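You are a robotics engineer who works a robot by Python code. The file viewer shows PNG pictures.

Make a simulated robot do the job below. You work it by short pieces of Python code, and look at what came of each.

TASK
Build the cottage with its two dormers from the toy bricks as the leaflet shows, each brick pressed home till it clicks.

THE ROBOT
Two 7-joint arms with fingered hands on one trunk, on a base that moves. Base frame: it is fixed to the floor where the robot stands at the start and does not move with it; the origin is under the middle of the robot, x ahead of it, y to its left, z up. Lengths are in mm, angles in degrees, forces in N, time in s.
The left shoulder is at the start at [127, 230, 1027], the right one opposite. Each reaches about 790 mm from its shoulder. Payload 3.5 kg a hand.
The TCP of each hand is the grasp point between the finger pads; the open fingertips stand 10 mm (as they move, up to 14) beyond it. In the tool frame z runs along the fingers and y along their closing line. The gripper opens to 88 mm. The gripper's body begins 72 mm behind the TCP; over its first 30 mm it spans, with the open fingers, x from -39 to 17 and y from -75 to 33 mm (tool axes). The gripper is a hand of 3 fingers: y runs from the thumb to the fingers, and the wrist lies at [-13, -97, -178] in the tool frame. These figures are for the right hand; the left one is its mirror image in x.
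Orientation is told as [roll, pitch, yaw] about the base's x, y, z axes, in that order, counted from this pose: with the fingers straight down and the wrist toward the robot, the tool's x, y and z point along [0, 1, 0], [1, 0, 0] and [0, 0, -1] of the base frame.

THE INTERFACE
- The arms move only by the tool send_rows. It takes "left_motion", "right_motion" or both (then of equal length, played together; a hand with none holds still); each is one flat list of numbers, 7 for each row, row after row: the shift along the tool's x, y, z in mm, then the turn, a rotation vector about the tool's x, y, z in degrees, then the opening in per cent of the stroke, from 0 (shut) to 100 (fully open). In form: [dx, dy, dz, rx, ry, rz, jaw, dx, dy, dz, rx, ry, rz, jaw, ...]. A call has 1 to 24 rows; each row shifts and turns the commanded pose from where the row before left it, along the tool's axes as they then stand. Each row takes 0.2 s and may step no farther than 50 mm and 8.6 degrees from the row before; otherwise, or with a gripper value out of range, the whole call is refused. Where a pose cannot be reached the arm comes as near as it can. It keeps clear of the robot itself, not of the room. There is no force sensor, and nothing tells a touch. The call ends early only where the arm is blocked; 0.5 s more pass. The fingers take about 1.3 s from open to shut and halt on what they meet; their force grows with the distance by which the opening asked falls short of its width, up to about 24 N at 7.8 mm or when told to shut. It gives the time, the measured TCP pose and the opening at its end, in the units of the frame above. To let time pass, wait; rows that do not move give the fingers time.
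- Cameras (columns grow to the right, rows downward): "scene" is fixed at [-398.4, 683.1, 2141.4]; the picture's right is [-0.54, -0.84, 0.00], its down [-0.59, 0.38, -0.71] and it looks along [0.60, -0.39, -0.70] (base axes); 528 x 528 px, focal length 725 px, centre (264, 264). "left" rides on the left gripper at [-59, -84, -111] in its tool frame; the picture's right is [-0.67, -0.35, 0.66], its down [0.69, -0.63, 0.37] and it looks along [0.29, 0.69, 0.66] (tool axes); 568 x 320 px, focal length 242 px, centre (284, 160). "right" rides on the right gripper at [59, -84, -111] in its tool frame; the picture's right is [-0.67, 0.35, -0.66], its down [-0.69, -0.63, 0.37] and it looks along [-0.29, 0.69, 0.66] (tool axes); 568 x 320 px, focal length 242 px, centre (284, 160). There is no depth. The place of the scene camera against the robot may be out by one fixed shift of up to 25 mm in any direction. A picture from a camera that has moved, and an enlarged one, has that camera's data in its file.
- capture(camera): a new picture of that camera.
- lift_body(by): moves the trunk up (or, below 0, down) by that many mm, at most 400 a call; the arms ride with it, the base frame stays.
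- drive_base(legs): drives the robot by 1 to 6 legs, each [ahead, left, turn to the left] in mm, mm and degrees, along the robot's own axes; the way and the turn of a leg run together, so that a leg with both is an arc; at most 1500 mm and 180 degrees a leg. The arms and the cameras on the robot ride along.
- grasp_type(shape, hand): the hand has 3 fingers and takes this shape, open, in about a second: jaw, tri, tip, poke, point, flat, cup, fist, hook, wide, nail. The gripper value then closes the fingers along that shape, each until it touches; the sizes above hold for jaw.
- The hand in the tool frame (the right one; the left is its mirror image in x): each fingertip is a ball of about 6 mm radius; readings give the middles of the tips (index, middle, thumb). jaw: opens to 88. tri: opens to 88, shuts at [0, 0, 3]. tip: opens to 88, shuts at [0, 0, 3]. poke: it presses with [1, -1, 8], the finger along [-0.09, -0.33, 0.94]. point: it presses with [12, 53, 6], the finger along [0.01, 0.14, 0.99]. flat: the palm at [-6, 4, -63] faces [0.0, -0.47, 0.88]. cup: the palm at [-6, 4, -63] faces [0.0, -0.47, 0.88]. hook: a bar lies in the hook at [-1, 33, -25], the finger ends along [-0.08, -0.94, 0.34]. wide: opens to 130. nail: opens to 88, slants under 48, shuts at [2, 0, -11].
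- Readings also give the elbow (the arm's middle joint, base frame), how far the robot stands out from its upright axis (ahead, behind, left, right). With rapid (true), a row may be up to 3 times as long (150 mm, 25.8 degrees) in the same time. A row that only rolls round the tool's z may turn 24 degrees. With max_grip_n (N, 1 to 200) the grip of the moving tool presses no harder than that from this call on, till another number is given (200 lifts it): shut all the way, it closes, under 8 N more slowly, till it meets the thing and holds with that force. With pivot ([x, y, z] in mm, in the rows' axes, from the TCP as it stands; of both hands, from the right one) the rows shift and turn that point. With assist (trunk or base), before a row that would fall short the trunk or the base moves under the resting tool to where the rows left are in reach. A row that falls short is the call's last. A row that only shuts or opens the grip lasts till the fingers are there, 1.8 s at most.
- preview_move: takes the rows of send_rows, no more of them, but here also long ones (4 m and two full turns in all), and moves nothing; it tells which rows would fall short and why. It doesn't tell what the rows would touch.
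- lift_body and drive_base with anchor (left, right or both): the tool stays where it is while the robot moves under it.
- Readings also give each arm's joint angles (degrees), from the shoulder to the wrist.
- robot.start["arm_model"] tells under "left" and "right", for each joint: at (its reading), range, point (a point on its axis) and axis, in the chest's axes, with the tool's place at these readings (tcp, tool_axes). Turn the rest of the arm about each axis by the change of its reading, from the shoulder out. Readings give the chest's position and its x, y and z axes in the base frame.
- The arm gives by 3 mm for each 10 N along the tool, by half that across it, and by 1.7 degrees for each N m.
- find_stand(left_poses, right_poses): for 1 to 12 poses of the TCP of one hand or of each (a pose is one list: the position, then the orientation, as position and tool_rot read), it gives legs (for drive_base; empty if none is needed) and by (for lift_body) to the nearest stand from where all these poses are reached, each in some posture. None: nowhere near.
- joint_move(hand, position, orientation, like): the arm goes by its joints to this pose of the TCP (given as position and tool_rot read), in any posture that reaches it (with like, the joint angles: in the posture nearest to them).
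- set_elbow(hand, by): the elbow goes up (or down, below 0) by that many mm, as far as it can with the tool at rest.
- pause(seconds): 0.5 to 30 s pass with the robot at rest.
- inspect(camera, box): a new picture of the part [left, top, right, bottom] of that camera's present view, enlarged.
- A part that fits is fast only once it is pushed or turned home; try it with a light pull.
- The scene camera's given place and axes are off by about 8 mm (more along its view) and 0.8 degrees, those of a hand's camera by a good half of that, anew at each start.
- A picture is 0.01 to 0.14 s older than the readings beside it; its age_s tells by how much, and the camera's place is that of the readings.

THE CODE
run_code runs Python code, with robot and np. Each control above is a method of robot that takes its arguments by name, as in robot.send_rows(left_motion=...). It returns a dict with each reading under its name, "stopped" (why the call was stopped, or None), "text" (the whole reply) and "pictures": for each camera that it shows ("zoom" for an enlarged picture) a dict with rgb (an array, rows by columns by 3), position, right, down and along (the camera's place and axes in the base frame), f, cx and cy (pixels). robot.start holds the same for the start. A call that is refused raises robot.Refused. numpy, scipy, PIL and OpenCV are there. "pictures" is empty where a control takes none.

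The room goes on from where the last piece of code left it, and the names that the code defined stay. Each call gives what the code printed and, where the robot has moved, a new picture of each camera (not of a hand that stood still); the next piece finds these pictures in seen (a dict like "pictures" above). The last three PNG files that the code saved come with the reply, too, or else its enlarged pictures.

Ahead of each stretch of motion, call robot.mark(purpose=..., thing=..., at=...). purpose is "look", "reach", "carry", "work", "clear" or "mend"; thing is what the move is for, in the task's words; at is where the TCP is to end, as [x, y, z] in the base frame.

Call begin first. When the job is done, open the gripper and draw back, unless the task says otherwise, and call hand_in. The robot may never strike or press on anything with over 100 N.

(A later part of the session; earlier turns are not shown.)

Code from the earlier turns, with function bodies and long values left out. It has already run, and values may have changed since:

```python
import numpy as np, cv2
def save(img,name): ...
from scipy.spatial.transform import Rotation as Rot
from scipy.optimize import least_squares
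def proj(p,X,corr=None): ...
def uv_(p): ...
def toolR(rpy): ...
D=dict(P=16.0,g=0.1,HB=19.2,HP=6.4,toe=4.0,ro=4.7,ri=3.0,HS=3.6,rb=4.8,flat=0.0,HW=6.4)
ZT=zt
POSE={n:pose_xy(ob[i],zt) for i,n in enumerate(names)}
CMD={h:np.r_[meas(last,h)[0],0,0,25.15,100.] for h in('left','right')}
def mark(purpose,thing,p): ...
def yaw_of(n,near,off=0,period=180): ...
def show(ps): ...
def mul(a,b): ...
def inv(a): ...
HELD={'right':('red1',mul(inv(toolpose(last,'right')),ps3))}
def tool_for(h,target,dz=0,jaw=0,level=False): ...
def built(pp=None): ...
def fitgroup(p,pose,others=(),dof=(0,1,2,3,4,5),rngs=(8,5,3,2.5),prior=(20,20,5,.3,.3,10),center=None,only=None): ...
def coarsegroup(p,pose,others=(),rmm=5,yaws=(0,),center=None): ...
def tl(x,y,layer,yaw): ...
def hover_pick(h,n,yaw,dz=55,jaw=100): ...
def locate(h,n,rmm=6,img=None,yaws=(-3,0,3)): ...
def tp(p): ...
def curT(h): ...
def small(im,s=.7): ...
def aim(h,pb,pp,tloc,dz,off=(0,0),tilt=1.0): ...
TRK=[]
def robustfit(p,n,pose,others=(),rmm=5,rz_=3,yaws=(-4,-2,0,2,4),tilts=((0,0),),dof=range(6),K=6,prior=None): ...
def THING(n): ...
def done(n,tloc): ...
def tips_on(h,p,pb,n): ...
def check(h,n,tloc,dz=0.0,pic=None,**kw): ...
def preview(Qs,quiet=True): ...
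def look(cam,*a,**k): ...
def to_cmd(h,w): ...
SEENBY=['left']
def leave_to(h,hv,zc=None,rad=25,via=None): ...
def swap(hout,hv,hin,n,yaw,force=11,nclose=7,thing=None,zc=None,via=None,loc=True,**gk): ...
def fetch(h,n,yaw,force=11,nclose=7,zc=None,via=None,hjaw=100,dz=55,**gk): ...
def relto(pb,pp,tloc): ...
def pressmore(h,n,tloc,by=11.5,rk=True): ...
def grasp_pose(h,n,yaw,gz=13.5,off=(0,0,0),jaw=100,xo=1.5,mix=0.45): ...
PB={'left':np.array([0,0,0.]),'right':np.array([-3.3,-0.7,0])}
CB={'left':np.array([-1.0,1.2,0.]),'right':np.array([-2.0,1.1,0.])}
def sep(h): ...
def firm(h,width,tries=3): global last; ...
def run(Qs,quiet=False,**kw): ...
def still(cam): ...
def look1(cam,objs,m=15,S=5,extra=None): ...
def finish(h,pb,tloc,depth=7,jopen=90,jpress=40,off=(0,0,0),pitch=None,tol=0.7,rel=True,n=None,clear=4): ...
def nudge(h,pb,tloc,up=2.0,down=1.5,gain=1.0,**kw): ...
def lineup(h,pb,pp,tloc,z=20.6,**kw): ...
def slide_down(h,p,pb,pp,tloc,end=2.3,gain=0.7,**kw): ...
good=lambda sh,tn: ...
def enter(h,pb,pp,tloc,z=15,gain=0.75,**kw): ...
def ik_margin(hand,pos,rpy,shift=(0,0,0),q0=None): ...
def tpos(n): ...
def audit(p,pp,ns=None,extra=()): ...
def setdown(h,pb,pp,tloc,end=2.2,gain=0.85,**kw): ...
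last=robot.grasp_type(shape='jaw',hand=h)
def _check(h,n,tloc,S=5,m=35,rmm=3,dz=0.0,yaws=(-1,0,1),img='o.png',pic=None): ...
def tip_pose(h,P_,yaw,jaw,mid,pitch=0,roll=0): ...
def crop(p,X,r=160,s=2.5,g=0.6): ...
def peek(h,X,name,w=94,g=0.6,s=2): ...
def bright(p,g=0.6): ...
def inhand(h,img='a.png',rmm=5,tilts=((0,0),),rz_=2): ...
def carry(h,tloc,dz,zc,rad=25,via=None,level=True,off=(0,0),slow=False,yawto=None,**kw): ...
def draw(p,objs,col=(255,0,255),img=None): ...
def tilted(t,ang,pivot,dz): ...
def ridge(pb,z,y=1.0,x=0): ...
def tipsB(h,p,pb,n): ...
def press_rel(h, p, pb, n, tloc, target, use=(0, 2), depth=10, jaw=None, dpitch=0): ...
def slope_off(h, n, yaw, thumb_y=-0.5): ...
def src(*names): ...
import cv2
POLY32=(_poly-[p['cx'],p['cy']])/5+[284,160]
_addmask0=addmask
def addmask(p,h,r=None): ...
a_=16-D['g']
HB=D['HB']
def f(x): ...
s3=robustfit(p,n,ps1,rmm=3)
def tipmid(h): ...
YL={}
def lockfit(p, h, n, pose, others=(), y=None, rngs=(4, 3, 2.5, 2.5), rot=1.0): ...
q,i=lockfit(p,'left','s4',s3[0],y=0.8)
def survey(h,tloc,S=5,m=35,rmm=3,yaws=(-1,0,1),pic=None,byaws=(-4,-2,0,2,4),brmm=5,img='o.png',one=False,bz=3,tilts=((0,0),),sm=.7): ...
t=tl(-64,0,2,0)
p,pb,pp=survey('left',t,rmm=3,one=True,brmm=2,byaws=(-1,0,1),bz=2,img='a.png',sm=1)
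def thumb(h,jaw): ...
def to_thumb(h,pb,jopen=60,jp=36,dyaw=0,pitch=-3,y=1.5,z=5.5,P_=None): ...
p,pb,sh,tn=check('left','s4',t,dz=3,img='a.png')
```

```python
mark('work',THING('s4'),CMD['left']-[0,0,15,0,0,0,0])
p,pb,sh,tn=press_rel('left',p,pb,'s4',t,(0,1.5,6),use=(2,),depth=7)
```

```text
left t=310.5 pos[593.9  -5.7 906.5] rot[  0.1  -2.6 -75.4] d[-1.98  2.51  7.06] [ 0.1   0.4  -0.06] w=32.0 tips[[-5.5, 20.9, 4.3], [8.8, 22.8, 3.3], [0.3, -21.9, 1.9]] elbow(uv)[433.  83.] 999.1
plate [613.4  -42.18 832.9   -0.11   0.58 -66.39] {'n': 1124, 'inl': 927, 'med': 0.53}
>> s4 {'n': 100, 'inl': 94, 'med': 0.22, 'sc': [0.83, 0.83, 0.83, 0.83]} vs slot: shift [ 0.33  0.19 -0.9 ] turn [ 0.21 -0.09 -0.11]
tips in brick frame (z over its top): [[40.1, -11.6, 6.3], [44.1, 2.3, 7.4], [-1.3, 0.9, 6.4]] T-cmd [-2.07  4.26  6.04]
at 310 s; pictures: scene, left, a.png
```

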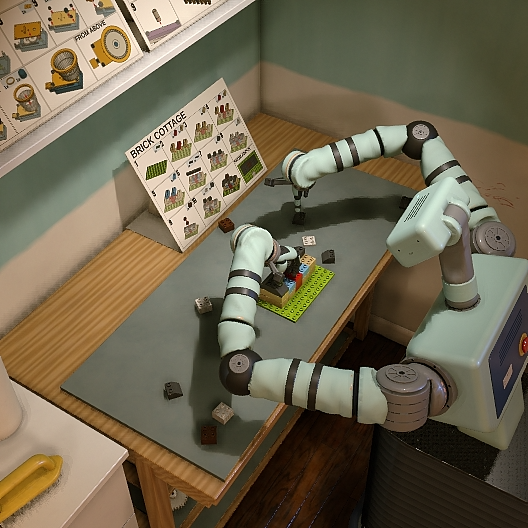

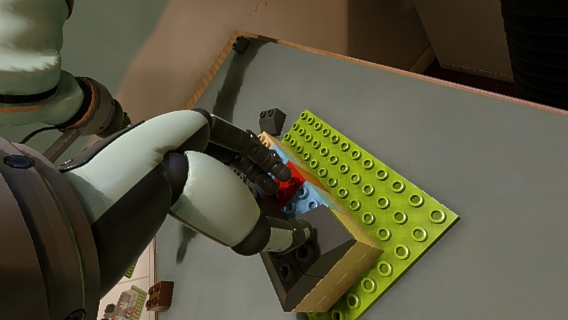

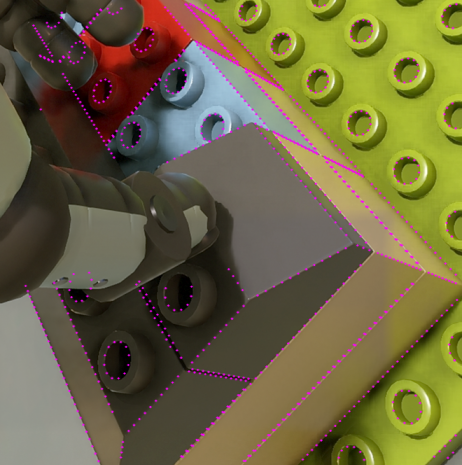

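```python
done('s4',t)
for yw in(-9.8,-99.8): print(yw,ik_margin('left',hover_pick('left','white1',yw,dz=0)))
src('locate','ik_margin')
locate('right','s3',img='a.png')
```

```text
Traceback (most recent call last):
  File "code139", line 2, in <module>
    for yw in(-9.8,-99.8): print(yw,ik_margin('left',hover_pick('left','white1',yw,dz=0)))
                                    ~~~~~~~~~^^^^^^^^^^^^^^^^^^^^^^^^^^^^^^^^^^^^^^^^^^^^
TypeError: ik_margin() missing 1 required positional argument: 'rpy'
at 310 s; pictures: none, as the robot has not moved
```

```python
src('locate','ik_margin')
for yw in(-9.8,-99.8):
    hv=hover_pick('left','white1',yw,dz=0); print(yw,ik_margin('left',hv[:3],hv[3:6]))
locate('right','s3',img='a.png')
```

```text
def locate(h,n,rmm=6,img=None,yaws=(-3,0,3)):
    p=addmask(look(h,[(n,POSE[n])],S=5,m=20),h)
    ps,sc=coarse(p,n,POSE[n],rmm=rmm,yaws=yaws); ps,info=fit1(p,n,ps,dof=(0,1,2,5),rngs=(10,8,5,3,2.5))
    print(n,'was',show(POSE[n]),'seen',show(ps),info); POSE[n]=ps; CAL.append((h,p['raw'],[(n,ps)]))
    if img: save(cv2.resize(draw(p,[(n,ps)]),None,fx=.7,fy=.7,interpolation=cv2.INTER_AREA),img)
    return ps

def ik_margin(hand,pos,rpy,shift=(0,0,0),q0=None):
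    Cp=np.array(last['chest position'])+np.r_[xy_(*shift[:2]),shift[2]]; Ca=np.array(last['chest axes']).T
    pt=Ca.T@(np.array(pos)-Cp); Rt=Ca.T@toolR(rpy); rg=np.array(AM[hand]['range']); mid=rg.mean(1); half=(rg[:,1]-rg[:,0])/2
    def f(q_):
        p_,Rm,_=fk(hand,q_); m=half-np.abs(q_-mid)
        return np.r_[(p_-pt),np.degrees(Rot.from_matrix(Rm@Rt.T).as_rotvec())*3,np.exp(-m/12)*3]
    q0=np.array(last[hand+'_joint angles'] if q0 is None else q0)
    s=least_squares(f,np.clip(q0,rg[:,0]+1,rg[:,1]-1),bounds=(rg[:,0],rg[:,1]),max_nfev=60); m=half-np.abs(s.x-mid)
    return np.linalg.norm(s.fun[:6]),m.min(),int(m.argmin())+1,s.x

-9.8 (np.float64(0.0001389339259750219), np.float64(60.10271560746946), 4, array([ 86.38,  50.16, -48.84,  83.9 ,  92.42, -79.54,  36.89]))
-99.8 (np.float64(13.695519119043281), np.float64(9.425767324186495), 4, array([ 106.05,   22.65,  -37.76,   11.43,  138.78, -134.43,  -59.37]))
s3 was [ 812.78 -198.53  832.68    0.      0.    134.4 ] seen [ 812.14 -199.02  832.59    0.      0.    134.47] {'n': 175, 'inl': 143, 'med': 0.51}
at 310 s; pictures: a.png
```

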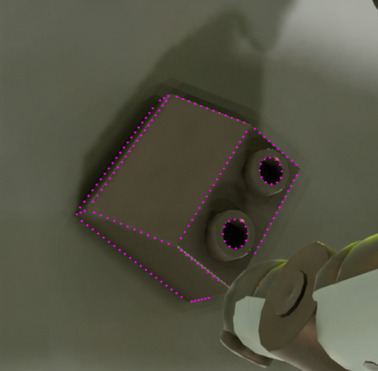

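```python
hv=hover_pick('left','white1',-9.8,jaw=62,dz=60)
swap('left',hv,'right','s3',-45.6,force=11,nclose=5,loc=False,gz=12,jaw=62,xo=2)
```

```text
11 rows: every row is in reach
left t=313.1 pos[676.5 177.3 906.6] rot[-0.1  0.2 -9.7] d[-1.96  1.7  -0.08] [-0.1  0.2  0.1] w=55.3 tips[[-4.4, 32.8, 3.2], [8.4, 32.1, 3.4], [0.0, -33.5, 2.5]] elbow(uv)[408. 132.] 1040.3
right t=313.1 pos[ 815.3 -195.9  844.5] rot[ -0.1   0.2 -45.4] d[-0.19  5.24 -2.44] [-0.1   0.2   0.13] w=22.5 tips[[5.6, 13.7, 4.1], [-8.9, 12.8, 4.3], [0.3, -25.3, 3.1]] elbow(uv)[ 392. -618.] 1113.5
s3 [ 807.9  -191.28  835.51   -0.42   -2.25  129.64] {'n': 80, 'inl': 70, 'med': 0.3, 'sc': [0.54, 0.54, 0.53, 0.53]} in hand [ -1.43  -8.13   8.74 179.41   1.82 -85.04]
tips in brick frame (z over its top): [[-21.0, -8.9, -13.5], [-21.3, 5.6, -13.5], [17.4, -0.3, -13.6]] T-cmd [-0.8   5.05 -2.75]
at 313 s; pictures: scene, right, left, a.png
```

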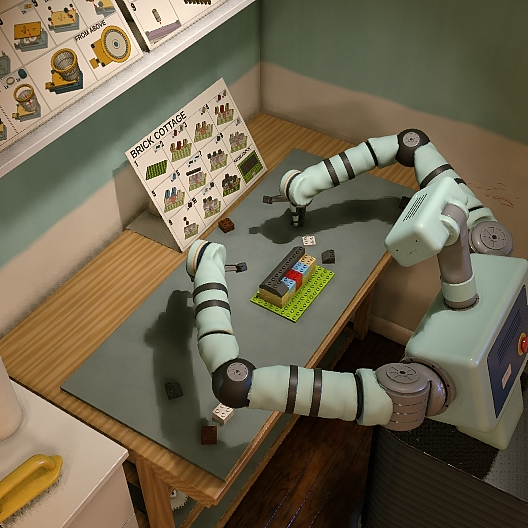

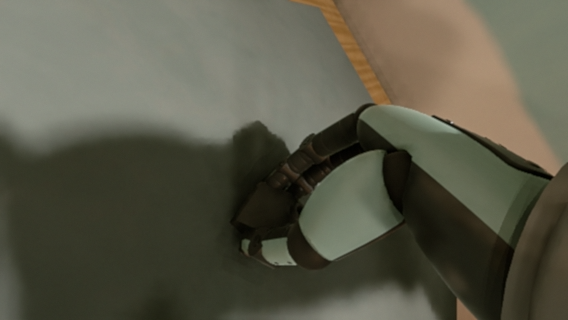

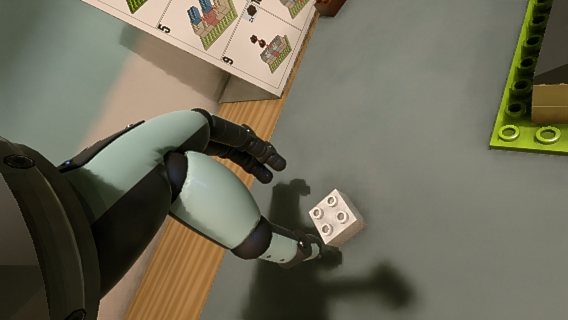

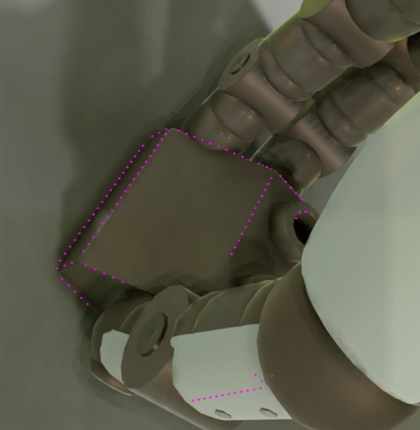

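```python
h='right'; n='s3'; ps=mul(curT(h),HELD[h][1]); p=addmask(look1(h,[(n,ps)],m=14),h)
print(last['right_fingertips'],tipmid(h))
for y in(-7.5,-6.5,-5.5,-4.5):
    q,i=lockfit(p,h,n,ps,y=y,rngs=(8,5,4,3,2.5)); print(y,show(mul(inv(tp(p)),q)),i,show(q))
q,i=lockfit(p,h,n,ps,y=-5.5,rngs=(8,5,4,3,2.5))
b=(255*np.clip(p['rgb']/110.,0,1)**0.8).astype(np.uint8)
im=draw(p,[(n,q)],img=b.copy()); im[p['mask']>0]=(im[p['mask']>0]*0.6).astype(np.uint8); save(small(np.hstack([b,im]),0.9),'a.png')
```

```text
[[5.6, 13.7, 4.1], [-8.9, 12.8, 4.3], [0.3, -25.3, 3.1]] -6.025
-7.5 [ -1.7   -7.51   9.48 179.26   1.32 -85.29] {'n': 83, 'inl': 71, 'med': 0.4, 'sc': 0.5} [ 808.14 -191.91  834.77   -0.58   -1.76  129.89]
-6.5 [  -2.8    -6.5    10.45 -179.7     0.57  -85.51] {'n': 79, 'inl': 55, 'med': 0.53, 'sc': 0.43} [ 808.06 -193.39  833.79    0.46   -1.    130.11]
-5.5 [ -3.3   -5.5   11.57 179.73  -0.09 -86.02] {'n': 80, 'inl': 67, 'med': 0.68, 'sc': 0.41} [ 808.39 -194.45  832.66   -0.11   -0.34  130.62]
-4.5 [ -3.71  -4.53  12.73 179.1   -1.06 -86.3 ] {'n': 81, 'inl': 58, 'med': 0.57, 'sc': 0.39} [ 808.78 -195.43  831.5    -0.74    0.63  130.9 ]
at 313 s; pictures: a.png
```

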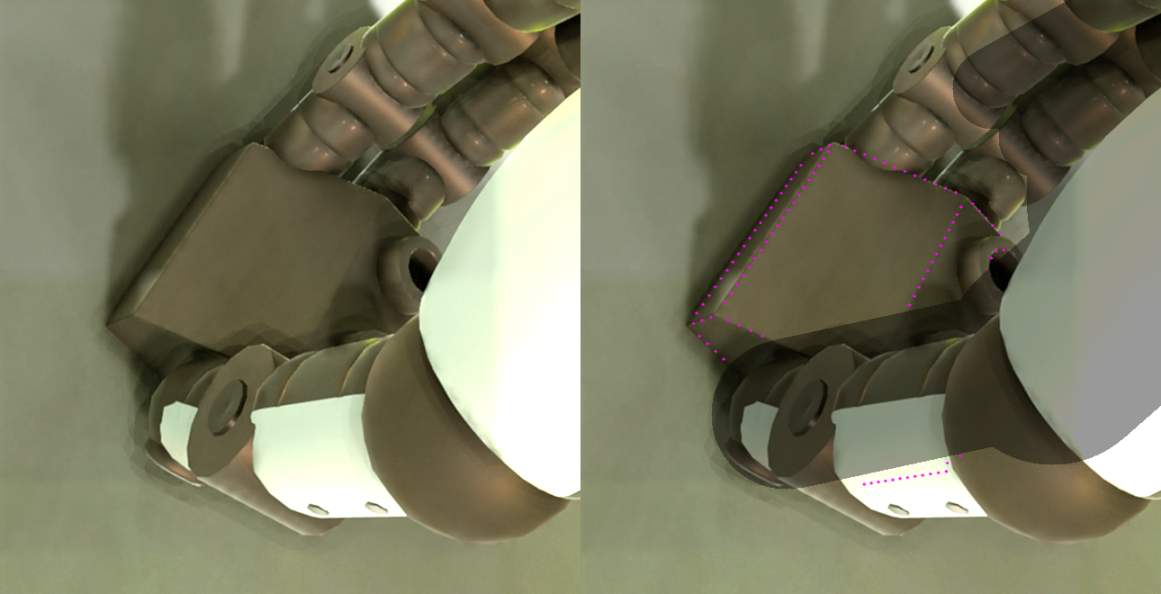

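```python
_poly=np.array([(900,-100),(580,102),(496,156),(436,256),(412,311),(383,332),(290,352),(262,338),(228,353),(183,357),(144,408),(142,452),(196,496),(318,548),(580,580),(900,580)],float)/0.9
POLY25=(_poly-[p['cx'],p['cy']])/5+[284,160]; POLY25[:,0]=568-POLY25[:,0]
def addmask(p,h,r=None):
    r=r or last
    ty=r[h+'_fingertips'][2][1]
    if -27.5<ty<-17.5 and r[h+'_shape']=='jaw':
        S=p['f']/241.5; P_=(POLY32 if ty>-22.5 else POLY25).copy()
        if h=='right': P_[:,0]=568-P_[:,0]
        P_=(P_-[284,160])*S+[p['cx'],p['cy']]; m=np.zeros(p['rgb'].shape[:2],np.uint8); cv2.fillPoly(m,[P_.astype(np.int32)],255)
        k=5 if (h=='right')==(ty<=-22.5) else 13
        m=cv2.dilate(m,np.ones((k,k),np.uint8)); T=tp(p)
        for t in r[h+'_fingertips'][:2]:
            t=np.array(proj(p,T[0]@t+T[1])); e=np.array([(360 if h=='right' else 208)-284,135-160])*S+[p['cx'],p['cy']]
            cv2.line(m,tuple(int(x) for x in t+(e-t)*0.35),tuple(int(x) for x in e),255,int(18*S))
        p['mask']=m; return p
    return _addmask0(p,h,r)
p=addmask(p,h)
q,i=lockfit(p,h,n,q,y=-5.8,rngs=(5,4,3,2.5)); print(show(mul(inv(tp(p)),q)),i); HELD[h]=(n,mul(inv(tp(p)),q)); YL[h]=-5.8-tipmid(h)
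t=tl(0,0,2,0)
print(PB,CB,SEENBY)
hv=tool_for(h,mul(POSE['plate'],t),dz=12,level=True); print(hv)
print(uv_(*CMD[h][:2]) if False else '', CMD[h])
```

```text
[  -3.16   -5.79   11.22 -179.98   -0.11  -85.8 ] {'n': 95, 'inl': 74, 'med': 0.75, 'sc': 0.49}
{'left': array([0., 0., 0.]), 'right': array([-3.3, -0.7,  0. ])} {'left': array([-1. ,  2. ,  0.3]), 'right': array([-0.5,  2.5, -1.5])} ['left']
[608.17 -38.91 900.96   0.     0.   117.81   0.  ]
 [ 815.49 -201.14  846.94    0.      0.    -45.53    0.  ]
at 313 s; pictures: none, as the robot has not moved
```

```python
p,pb,pp=carry('right',t,12,ZT+100,off=(0,-3),yawto=115,img='a.png',sm=1)
```

```text
24 rows: every row is in reach
right t=318.4 pos[600.8 -38.4 901.9] rot[  0.2  -0.3 117.9] d[-1.55  4.53 -0.35] [ 0.2  -0.3   0.09] w=23.5 tips[[5.3, 12.6, 3.5], [-9.5, 12.2, 4.0], [0.3, -25.3, 3.1]] elbow(uv)[ 399. -637.] 1047.1
free [  -3.58   -4.51   12.71 -179.85   -0.88  -87.75] 0.57 [0.62, 0.49]
s3 {'n': 89, 'inl': 75, 'med': 0.26, 'sc': 0.62} in hand [ -2.48  -6.23  10.98 179.95   0.51 -87.04]
plate [613.45 -43.19 833.42  -0.02  -0.14 -66.32] {'n': 1138, 'inl': 943, 'med': 0.57} T-cmd [-1.69  3.35 -1.45]
>> vs slot: shift [-2.31 -7.38 11.52] turn [-0.19 -0.13  1.25]
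at 318 s; pictures: scene, right, a.png
```

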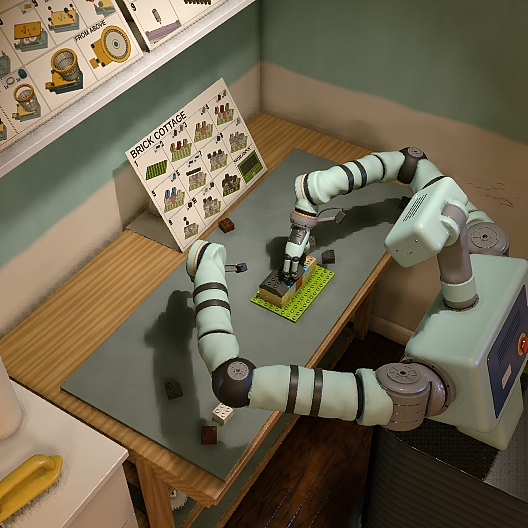

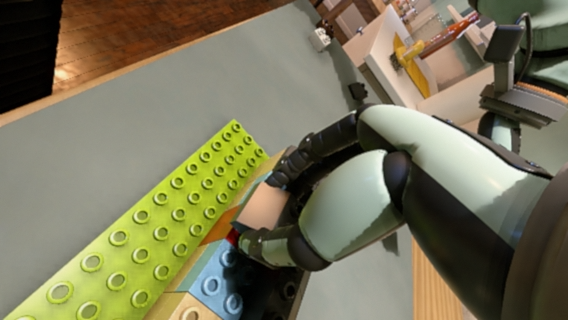

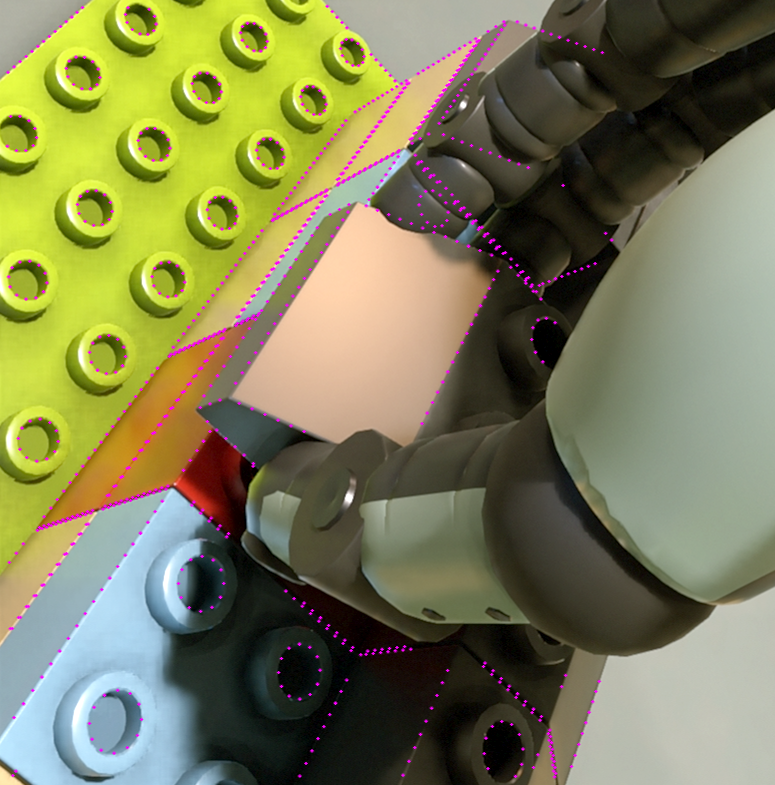

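```python
oth=built(pp)
for y in(-7.5,-7,-6.5,-6,-5.5,-5,-4.5,-4):
    q,i=lockfit(p,h,n,pb,oth,y=y,rngs=(5,4,3,2.5),rot=0.3); print(y,show(mul(inv(tp(p)),q)),i,relto(q,pp,t)[0])
c=proj(p,pb[1]+[0,0,10]); x0,y0=int(c[0]-230),int(c[1]-190)
b=bright(p,0.6)[y0:y0+340,x0:x0+420]; print(x0,y0)
save(cv2.resize(b,None,fx=2.5,fy=2.5,interpolation=cv2.INTER_CUBIC),'a.png')
```

```text
-7.5 [  -1.99   -7.48    9.5  -178.86    1.92  -86.41] {'n': 82, 'inl': 71, 'med': 0.33, 'sc': 0.59} [-1.02 -7.77 12.99]
-7 [  -2.16   -6.99   10.06 -179.34    1.22  -86.69] {'n': 90, 'inl': 71, 'med': 0.36, 'sc': 0.63} [-1.53 -7.63 12.44]
-6.5 [  -2.37   -6.5    10.72 -179.9     0.85  -86.89] {'n': 90, 'inl': 76, 'med': 0.3, 'sc': 0.63} [-2.03 -7.47 11.78]
-6 [ -2.57  -6.01  11.25 179.74   0.46 -87.13] {'n': 85, 'inl': 73, 'med': 0.28, 'sc': 0.62} [-2.54 -7.31 11.26]
-5.5 [ -2.81  -5.51  11.81 179.41   0.04 -87.36] {'n': 102, 'inl': 68, 'med': 0.62, 'sc': 0.58} [-3.06 -7.11 10.7 ]
-5 [ -3.12  -5.    12.36 179.36  -0.34 -87.58] {'n': 102, 'inl': 59, 'med': 1.13, 'sc': 0.52} [-3.6  -6.83 10.16]
-4.5 [ -3.55  -4.5   12.75 179.99  -0.87 -87.77] {'n': 84, 'inl': 68, 'med': 0.24, 'sc': 0.57} [-4.13 -6.44  9.77]
-4 [ -3.62  -4.01  13.36 179.14  -1.41 -88.  ] {'n': 86, 'inl': 61, 'med': 0.26, 'sc': 0.56} [-4.62 -6.41  9.15]
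175 184
at 318 s; pictures: a.png
```

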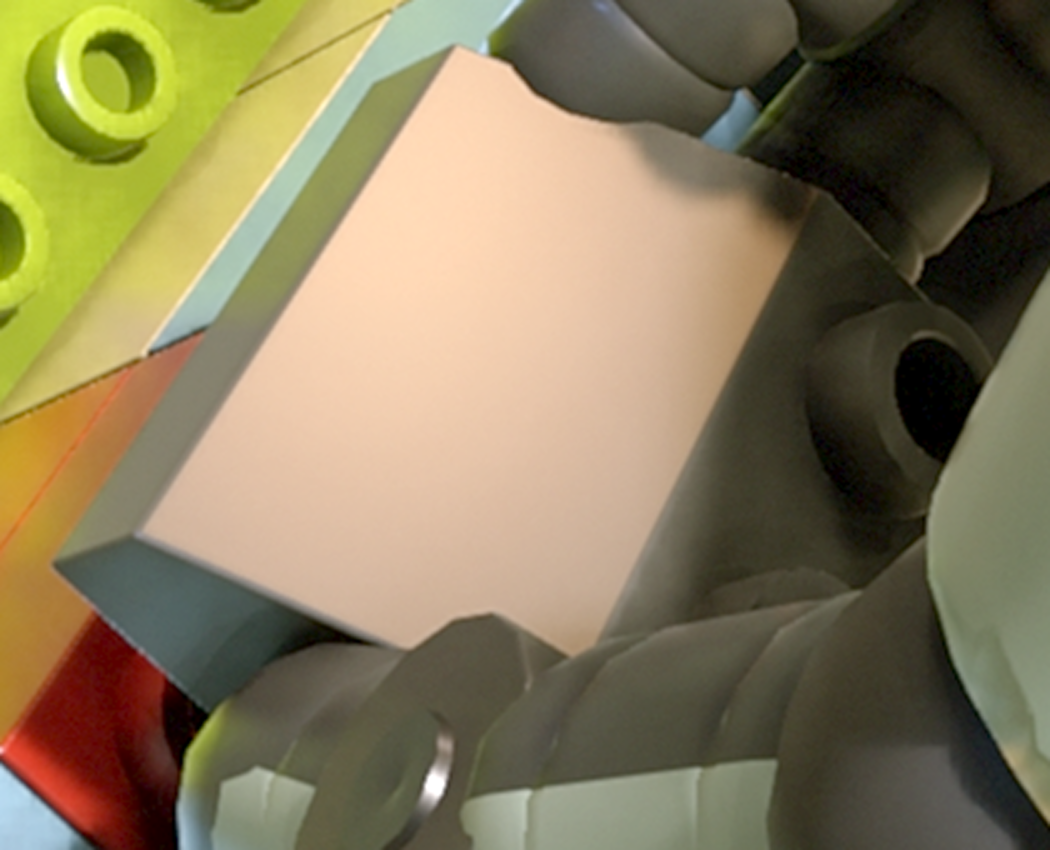

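```python
P3=np.array([[-a_,-a_,6.5],[a_,-a_,6.5],[a_,-a_,0],[-a_,-a_,0],[-a_,0,HB],[-8,8,HB+D['HS']]]); U=(np.array([(455,44),(135,533),(51,566),(373,84),(822,190),(945,396)],float)+.5)/2.5-.5+[x0,y0]
def f(x):
    Rm=Rot.from_rotvec(np.radians(x[3:])).as_matrix()@pb[0]; return np.r_[(proj(p,P3@Rm.T+pb[1]+x[:3])-U).ravel(),x[3:]/3]
print(f(np.zeros(6)))
s=least_squares(f,np.zeros(6)); print(s.x,s.fun)
q=(Rot.from_rotvec(np.radians(s.x[3:])).as_matrix()@pb[0],pb[1]+s.x[:3]); print(show(mul(inv(tp(p)),q)),relto(q,pp,t))
```

```text
[-1.61  0.19 -2.5   0.72 -0.58 -0.13  0.62  0.08 -0.15 -0.21 -3.58  0.01  0.    0.    0.  ]
[-0.01 -0.75  0.86 -1.29  0.1  -0.14] [-1.07 -0.08 -0.11  0.05  0.33 -0.16  0.13  0.19  1.58 -0.1  -0.86  0.11 -0.43  0.03 -0.05]
[ -2.12  -6.89  10.11 179.32   1.63 -86.91] (array([-1.63, -7.69, 12.39]), array([-0.82, -1.26,  1.11]))
at 318 s; pictures: none, as the robot has not moved
```

```python
pb,i=lockfit(p,h,n,q,oth,y=-6.65,rngs=(4,3,2.5)); HELD[h]=(n,mul(inv(tp(p)),pb)); YL[h]=-6.65-tipmid(h)
mark('carry',THING(n),aim(h,pb,pp,t,3))
run({h:np.array([aim(h,pb,pp,t,z,off=o,tilt=0.3) for z,o in((10,(0,-3)),(8,(0,-0.9)),(6.5,(0,-0.6)))])},quiet=True)
p,pb,pp=survey(h,t,rmm=3,one=True,brmm=2,byaws=(-1,0,1),bz=2,img='a.png',sm=1); sh,tn=relto(pb,pp,t)
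```

```text
free [  -3.57   -4.46   12.72 -179.88   -0.96  -87.79] 0.59 [0.63, 0.63]
s3 {'n': 87, 'inl': 75, 'med': 0.32, 'sc': 0.63} in hand [  -2.19   -6.65   10.42 -179.93    0.49  -86.98]
plate [613.93 -44.59 833.61   0.01  -0.27 -66.34] {'n': 1011, 'inl': 811, 'med': 0.59} T-cmd [-0.81  2.26 -1.21]
>> vs slot: shift [ 0.07 -0.21  6.75] turn [-0.19 -0.17  0.32]
at 319 s; pictures: scene, right, a.png
```

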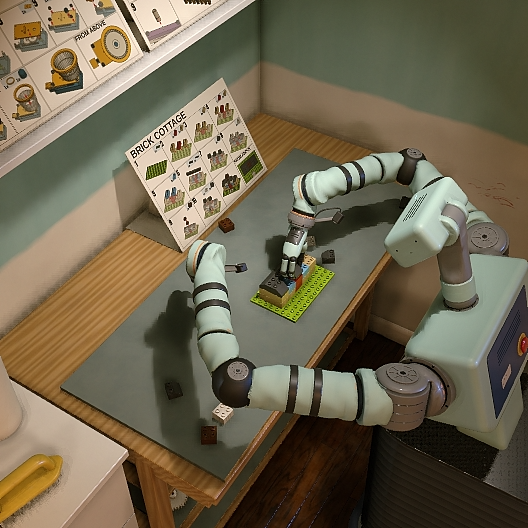

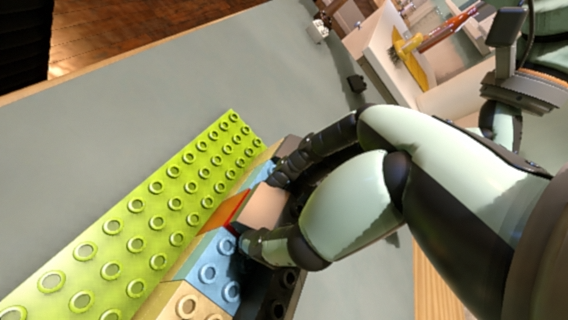

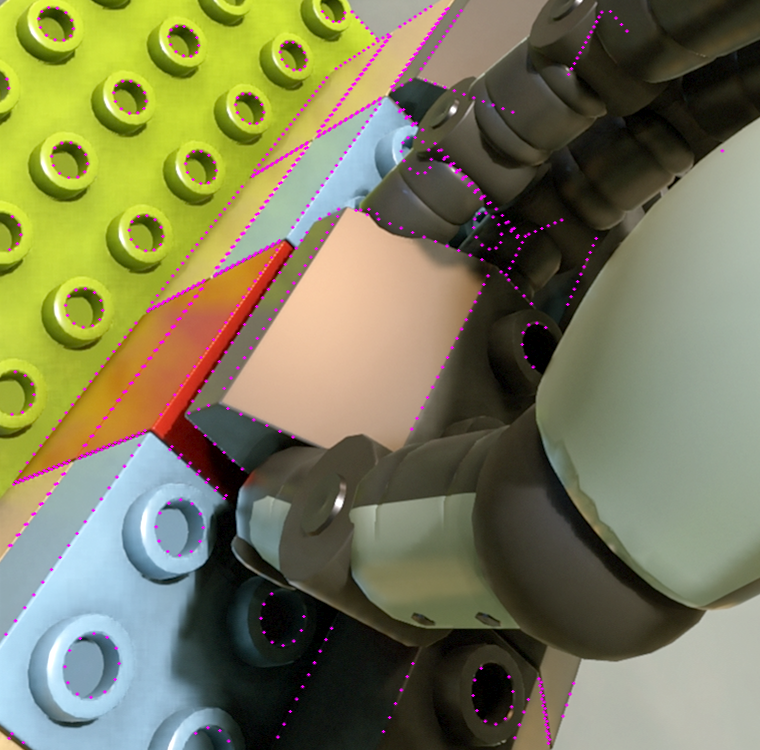

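```python
run({h:np.array([aim(h,pb,pp,t,z,off=(0,-0.25),tilt=0.0) for z in(4.5,2.5)])},quiet=True)
p,pb,pp=survey(h,t,rmm=3,one=True,brmm=2,byaws=(-1,0,1),bz=2,img='a.png',sm=.8); sh,tn=relto(pb,pp,t)
```

```text
free [  -3.86   -4.47   12.56 -178.62   -1.3   -87.86] 0.68 [0.6, 0.61]
s3 {'n': 91, 'inl': 73, 'med': 0.36, 'sc': 0.61} in hand [  -2.66   -6.31   10.76 -178.96    0.38  -87.13]
plate [614.19 -42.56 832.42  -0.09  -0.18 -66.4 ] {'n': 989, 'inl': 805, 'med': 0.59} T-cmd [-0.37  4.23 -1.64]
>> vs slot: shift [-0.33  0.21  2.9 ] turn [ 0.73 -0.05 -0.01]
at 320 s; pictures: scene, right, a.png
```

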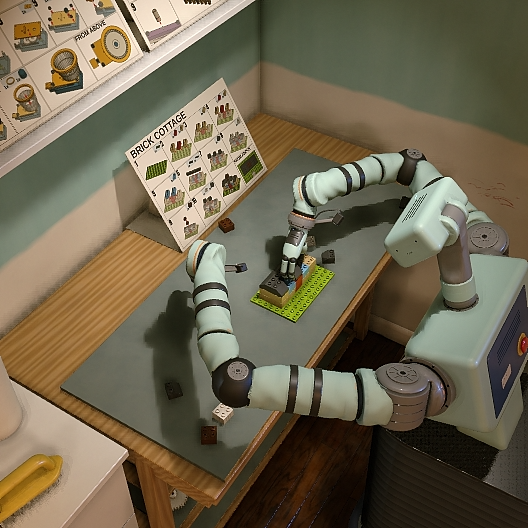

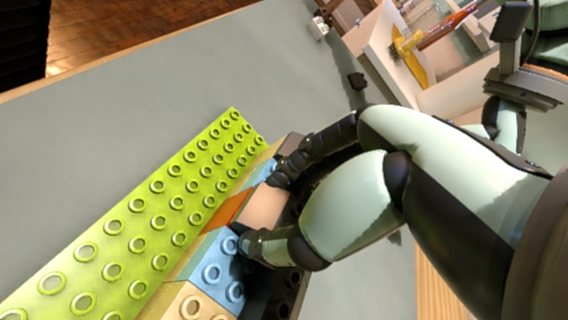

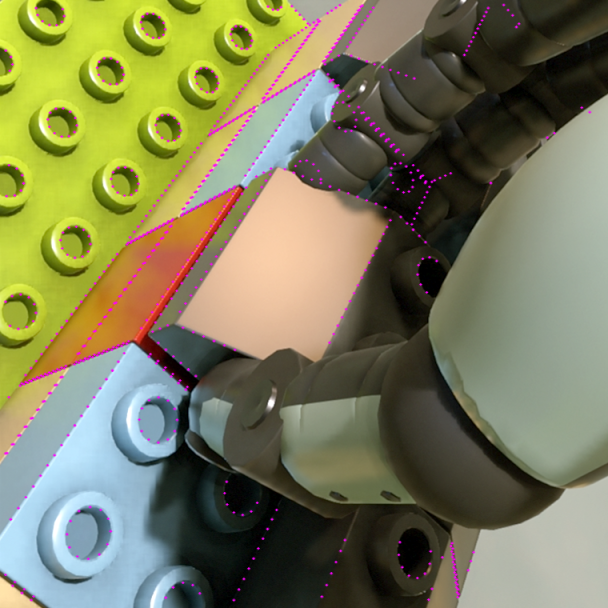

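```python
to_thumb('right',pb,jopen=52,jp=29,dyaw=6,pitch=-3)
p,pb,sh,tn=check('right','s3',t,dz=3,img='a.png'); tips_on('right',p,pb,'s3')
```

```text
plate [612.46 -40.44 833.54  -0.06  -0.2  -66.31] {'n': 1078, 'inl': 863, 'med': 0.58}
>> s3 {'n': 138, 'inl': 116, 'med': 0.67, 'sc': [0.61, 0.61, 0.61, 0.6]} vs slot: shift [-0.17  0.14  2.5 ] turn [-2.34  0.44 -0.19]
tips in brick frame (z over its top): [[-34.8, -10.6, 10.4], [-37.7, 2.5, 11.7], [2.7, 1.1, 9.3]] T-cmd [-1.21  3.97 -1.71]
at 322 s; pictures: scene, right, a.png
```

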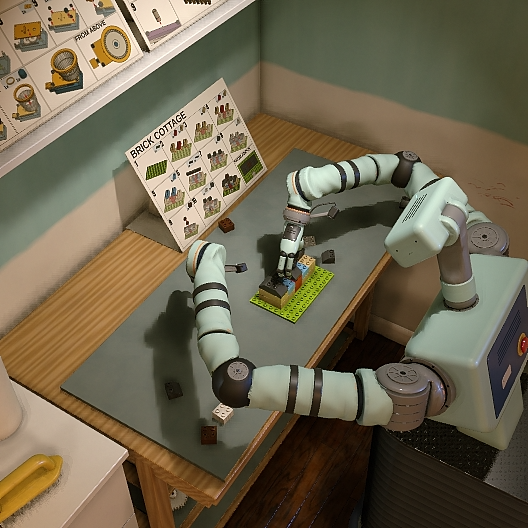

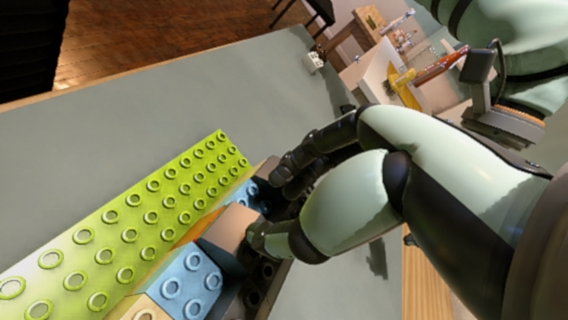

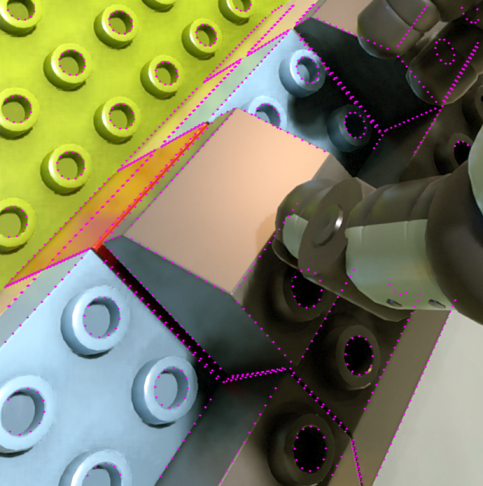

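```python
mark('work',THING('s3'),CMD['right']-[0,0,13,0,0,0,0])
p,pb,sh,tn=press_rel('right',p,pb,'s3',t,(-0.3,1.0,6),use=(2,),depth=7.5)
```

```text
right t=323.9 pos[602.1 -22.6 906.4] rot[  0.1  -3.  122.6] d[-1.39  4.12  5.28] [0.1  0.   0.14] w=25.0 tips[[4.5, 17.8, 3.8], [-9.1, 19.1, 3.8], [-1.1, -18.1, 2.0]] elbow(uv)[ 408. -627.] 1034.9
plate [612.11 -39.67 833.16  -0.1   -0.21 -66.31] {'n': 1033, 'inl': 811, 'med': 0.68}
>> s3 {'n': 103, 'inl': 92, 'med': 0.39, 'sc': [0.69, 0.69, 0.69, 0.69]} vs slot: shift [-0.41  0.39 -0.92] turn [-0.33  0.33 -0.24]
tips in brick frame (z over its top): [[-37.0, -11.9, 6.9], [-40.4, 1.3, 7.0], [-2.4, -0.7, 6.9]] T-cmd [-3.19  4.26  4.52]
at 324 s; pictures: scene, right, a.png
```

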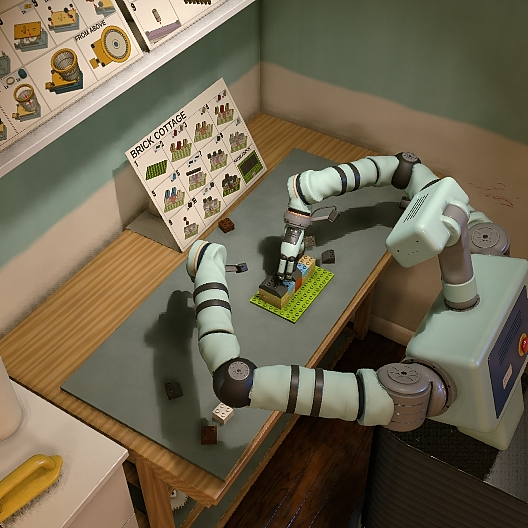

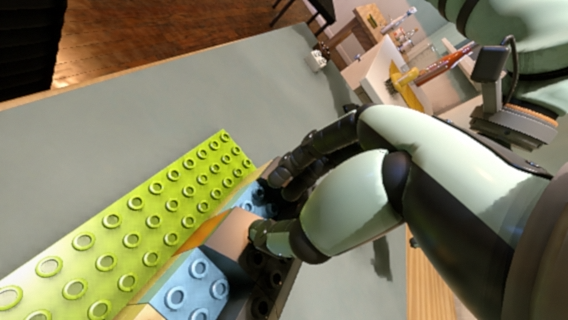

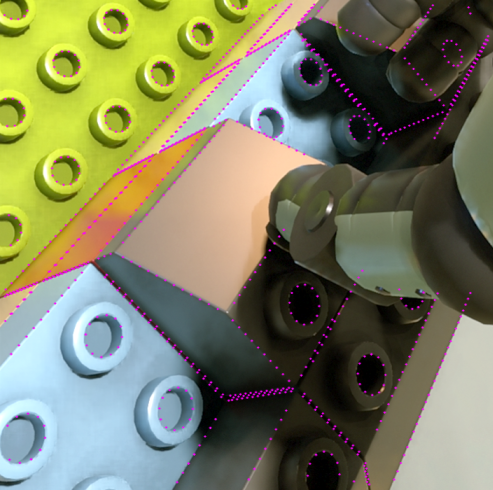

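```python
done('s3',t)
hv=hover_pick('right','s2',yaw_of('s2',-32,period=90),jaw=62,dz=55); print(hv,CMD['right'])
Q=leave_to('right',hv,zc=ZT+105); print(len(Q)); print(Q[::3].round(0))
r=preview({'right':Q})
print(ik_margin('right',hv[:3]-[0,0,55],hv[3:6]))
```

```text
[ 649.   -174.4   901.68    0.      0.    -32.05   62.  ] [603.49 -26.72 901.12   0.    -3.   122.46  29.  ]
22
[[ 604.  -27.  923.    0.   -1.  122.   42.]
 [ 610.  -47.  936.    0.   -0.   99.   53.]
 [ 616.  -67.  935.    0.    0.   75.   54.]
 [ 622.  -87.  933.    0.    0.   52.   56.]
 [ 628. -108.  932.    0.    0.   28.   58.]
 [ 635. -128.  930.    0.    0.    5.   59.]
 [ 641. -149.  927.    0.    0.  -19.   61.]
 [ 649. -174.  902.    0.    0.  -32.   62.]]
22 rows: every row is in reach
(np.float64(0.22181780837025303), np.float64(4.4002396556079475), 7, array([ 154.51,   47.21, -137.44,  122.98,  115.29,  -79.67,  167.6 ]))
at 324 s; pictures: scene
```

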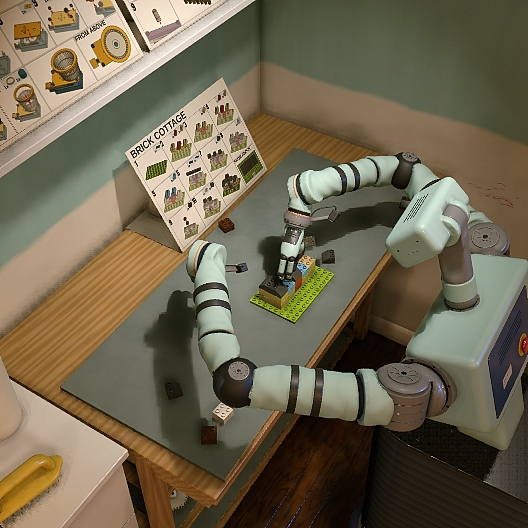

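```python
def inhand(h,img='a.png',rmm=5,tilts=((0,0),),rz_=2,y0=None):
    n,inh=HELD[h]; y=tipmid(h)+({'left':1.35,'right':-0.15}[h] if y0 is None else y0); inh=(inh[0],np.array([inh[1][0],y,inh[1][2]]))
    ps=mul(curT(h),inh); p=addmask(look1(h,[(n,ps)],m=14),h); ps=mul(tp(p),inh)
    ps2,info=robustfit(p,n,ps,rmm=rmm,rz_=1,yaws=(-6,-3,0,3,6),tilts=tilts); print('free',show(mul(inv(tp(p)),ps2)),info)
    ps2,info=max([lockfit(p,h,n,ps2,y=y,rngs=(6,4,3,2.5)),lockfit(p,h,n,ps,y=y,rngs=(10,7,4,3,2.5))],key=lambda a:a[1]['sc']); YL[h]=y-tipmid(h)
    HELD[h]=(n,mul(inv(tp(p)),ps2)); print(n,show(ps2),info,'in hand',show(HELD[h][1])); tips_on(h,p,ps2,n)
    if img: save(draw(p,[(n,ps2)],img=bright(p)),img)
    return p,ps2
fetch('right','s2',-32,force=11,nclose=5,zc=ZT+105,hjaw=62,gz=12.5,xo=1.0)
```

```text
23 rows: every row is in reach
right t=328.7 pos[ 650.4 -171.   900.2] rot[ -0.1   0.3 -32. ] d[ 1.4   3.4  -1.48] [-0.1   0.3   0.05] w=55.2 tips[[4.9, 33.2, 4.5], [-10.9, 33.0, 4.7], [0.7, -34.4, 3.2]] elbow(uv)[ 353. -604.] 1200.3
s2 was [ 649.   -174.4   832.68    0.      0.    147.95] seen [ 648.57 -173.39  834.03    0.      0.    147.74] {'n': 164, 'inl': 146, 'med': 0.65}
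right t=331.8 pos[ 649.2 -173.5  845. ] rot[ -0.3   0.4 -32. ] d[-1.05  3.63 -2.71] [-0.3   0.4   0.26] w=24.5 tips[[5.1, 16.2, 3.0], [-9.3, 15.9, 4.1], [0.0, -22.8, 2.6]] elbow(uv)[ 366. -577.] 1202.0
free [  0.26  -3.57  11.17 177.17  -0.21 -87.31] {'n': 108, 'inl': 94, 'med': 0.42, 'sc': [0.56, 0.54, 0.54, 0.54]}
s2 [ 646.46 -170.95  834.63   -2.69   -0.04  145.43] {'n': 107, 'inl': 94, 'med': 0.4, 'sc': 0.56} in hand [  0.24  -3.53  11.21 177.16  -0.24 -87.34]
tips in brick frame (z over its top): [[-19.5, -6.2, -10.9], [-19.9, 8.3, -11.3], [19.2, 0.7, -10.0]] T-cmd [-0.87  4.11 -1.88]
at 332 s; pictures: scene, right, a.png
```

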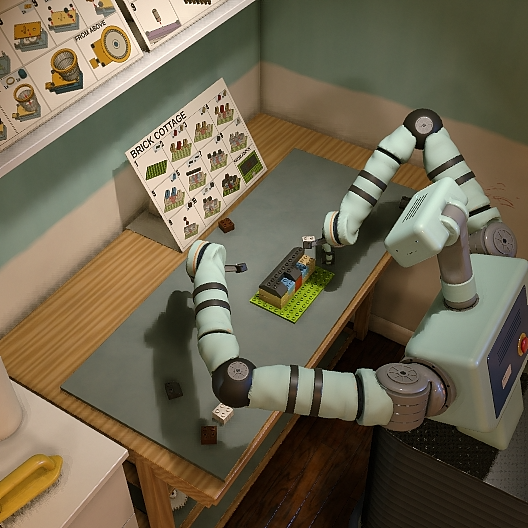

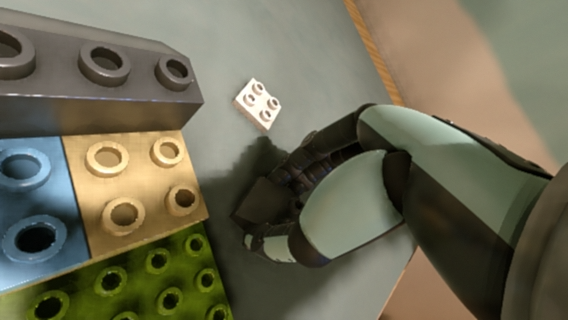

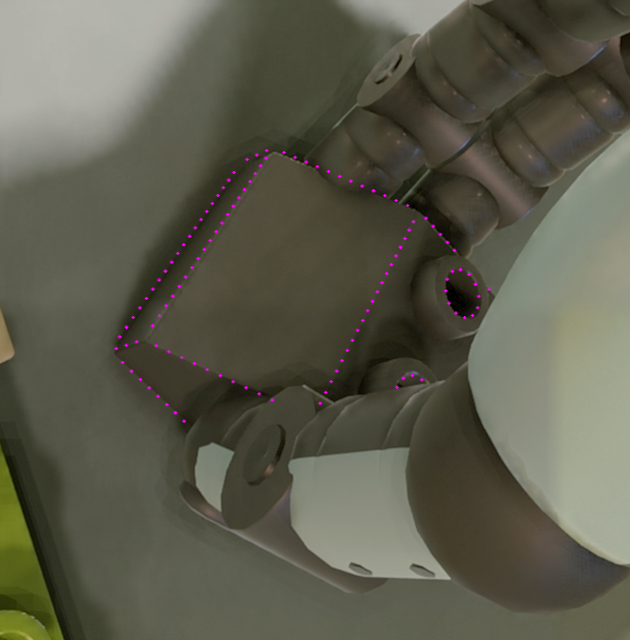

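```python
t=tl(64,0,2,0)
p,pb,pp=carry('right',t,12,ZT+100,off=(0,-4.5),yawto=115,img='a.png',sm=1)
```

```text
22 rows: every row is in reach
right t=336.6 pos[633.3 -95.2 901. ] rot[  0.6  -0.3 116.6] d[ 0.44  4.12 -1.23] [ 0.6  -0.3   0.27] w=24.6 tips[[5.1, 16.2, 3.0], [-9.3, 15.9, 4.1], [0.8, -22.4, 1.7]] elbow(uv)[ 355. -675.] 1093.1
free [  0.33  -4.64  10.23 176.54   1.85 -86.31] 0.58 [0.52, 0.52]
s2 {'n': 91, 'inl': 73, 'med': 0.38, 'sc': 0.52} in hand [ -0.35  -3.34  12.15 176.46   1.28 -86.57]
plate [613.12 -41.69 833.43  -0.25  -0.17 -66.37] {'n': 1309, 'inl': 1098, 'med': 0.59} T-cmd [ 0.16  2.14 -1.58]
>> vs slot: shift [-1.7  -3.84 10.03] turn [-3.84 -1.11 -0.67]
at 337 s; pictures: scene, right, a.png
```

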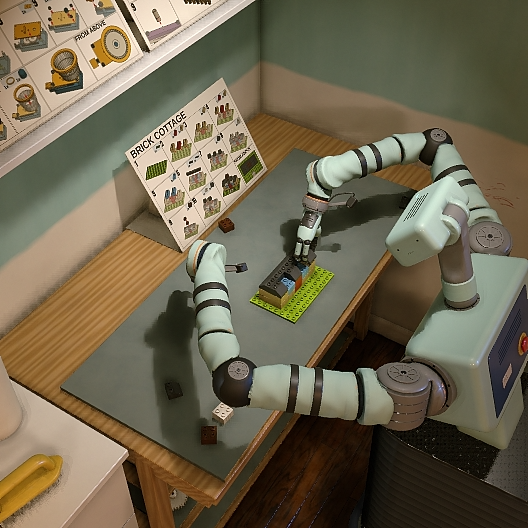

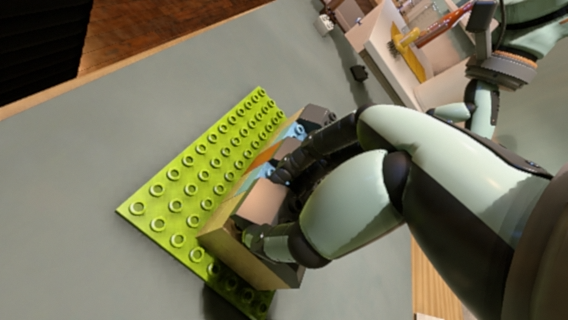

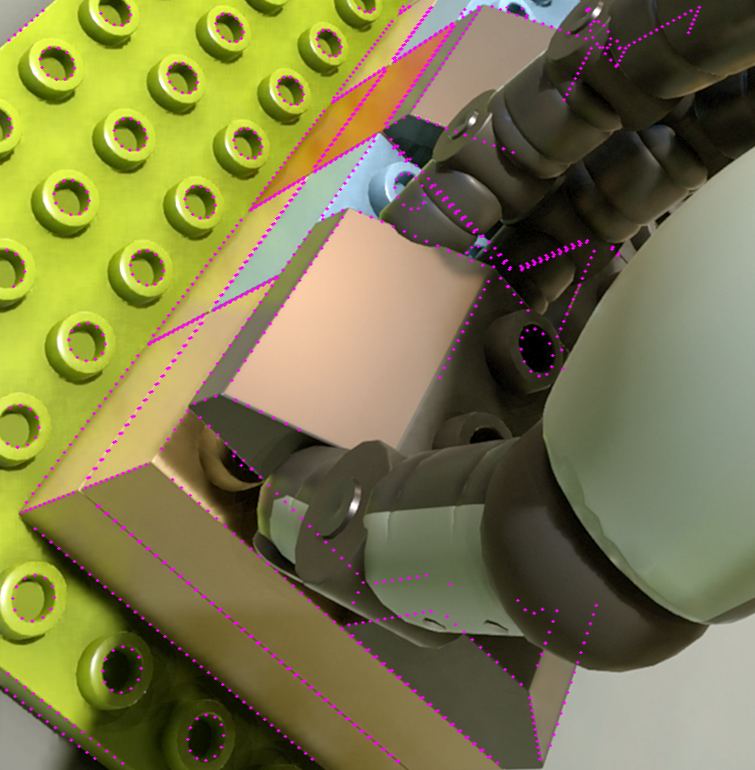

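```python
_am1=addmask
def addmask(p,h,r=None):
    r=r or last; ty=r[h+'_fingertips'][2][1]
    if -27.5<ty<-17.5 and r[h+'_shape']=='jaw':
        S=p['f']/241.5; k=np.clip((-ty-20)/5.3,-0.4,1.3); ms=[]
        for P_,y_,own in((POLY32,-20,'left'),(POLY25,-25.3,'right')):
            P_=P_.copy()
            if h=='right': P_[:,0]=568-P_[:,0]
            P_=(P_-[284,160])*S+[p['cx'],p['cy']]; T=tp(p); tt=np.array(r[h+'_fingertips'][2],float); t0=tt.copy(); t0[1]=y_
            d=np.array(proj(p,T[0]@tt+T[1]))-np.array(proj(p,T[0]@t0+T[1])); c=np.array(proj(p,T[0]@t0+T[1]))
            w=np.clip(1-np.linalg.norm(P_-c,axis=1)/(110*S),0,1)[:,None]; m=np.zeros(p['rgb'].shape[:2],np.uint8); cv2.fillPoly(m,[(P_+w*d).astype(np.int32)],255)
            if own==h: break
        m=cv2.dilate(m,np.ones((7,7),np.uint8))
        for t_ in r[h+'_fingertips'][:2]:
            t_=np.array(proj(p,T[0]@t_+T[1])); e=np.array([(360 if h=='right' else 208)-284,135-160])*S+[p['cx'],p['cy']]
            cv2.line(m,tuple(int(x) for x in t_+(e-t_)*0.35),tuple(int(x) for x in e),255,int(18*S))
        p['mask']=m; return p
    return _addmask0(p,h,r)
h='right'; n='s2'
p=addmask(p,h); oth=built(pp)
for y in(-4.5,-4,-3.5,-3):
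    q,i=lockfit(p,h,n,pb,oth,y=y,rngs=(5,4,3,2.5),rot=0.3); print(y,show(mul(inv(tp(p)),q)),i,relto(q,pp,t))
im=draw(p,[(n,q)],img=bright(p)); im[p['mask']>0]=(im[p['mask']>0]*0.6).astype(np.uint8); save(im,'a.png')
```

```text
-4.5 [  0.29  -4.5   10.39 176.41   1.65 -86.37] {'n': 91, 'inl': 82, 'med': 0.19, 'sc': 0.66} (array([-0.51, -4.42, 11.8 ]), array([-3.9 , -1.48, -0.88]))
-4 [  0.06  -4.01  10.93 176.56   1.2  -86.53] {'n': 90, 'inl': 82, 'med': 0.26, 'sc': 0.63} (array([-1.01, -4.22, 11.25]), array([-3.74, -1.04, -0.71]))
-3.5 [ -0.19  -3.51  11.5  176.8    0.82 -86.69] {'n': 96, 'inl': 78, 'med': 0.46, 'sc': 0.58} (array([-1.52, -3.99, 10.68]), array([-3.5 , -0.66, -0.55]))
-3 [ -0.64  -3.    12.09 178.18   0.43 -86.56] {'n': 111, 'inl': 80, 'med': 0.8, 'sc': 0.52} (array([-2.05, -3.57, 10.09]), array([-2.12, -0.27, -0.66]))
at 337 s; pictures: a.png
```

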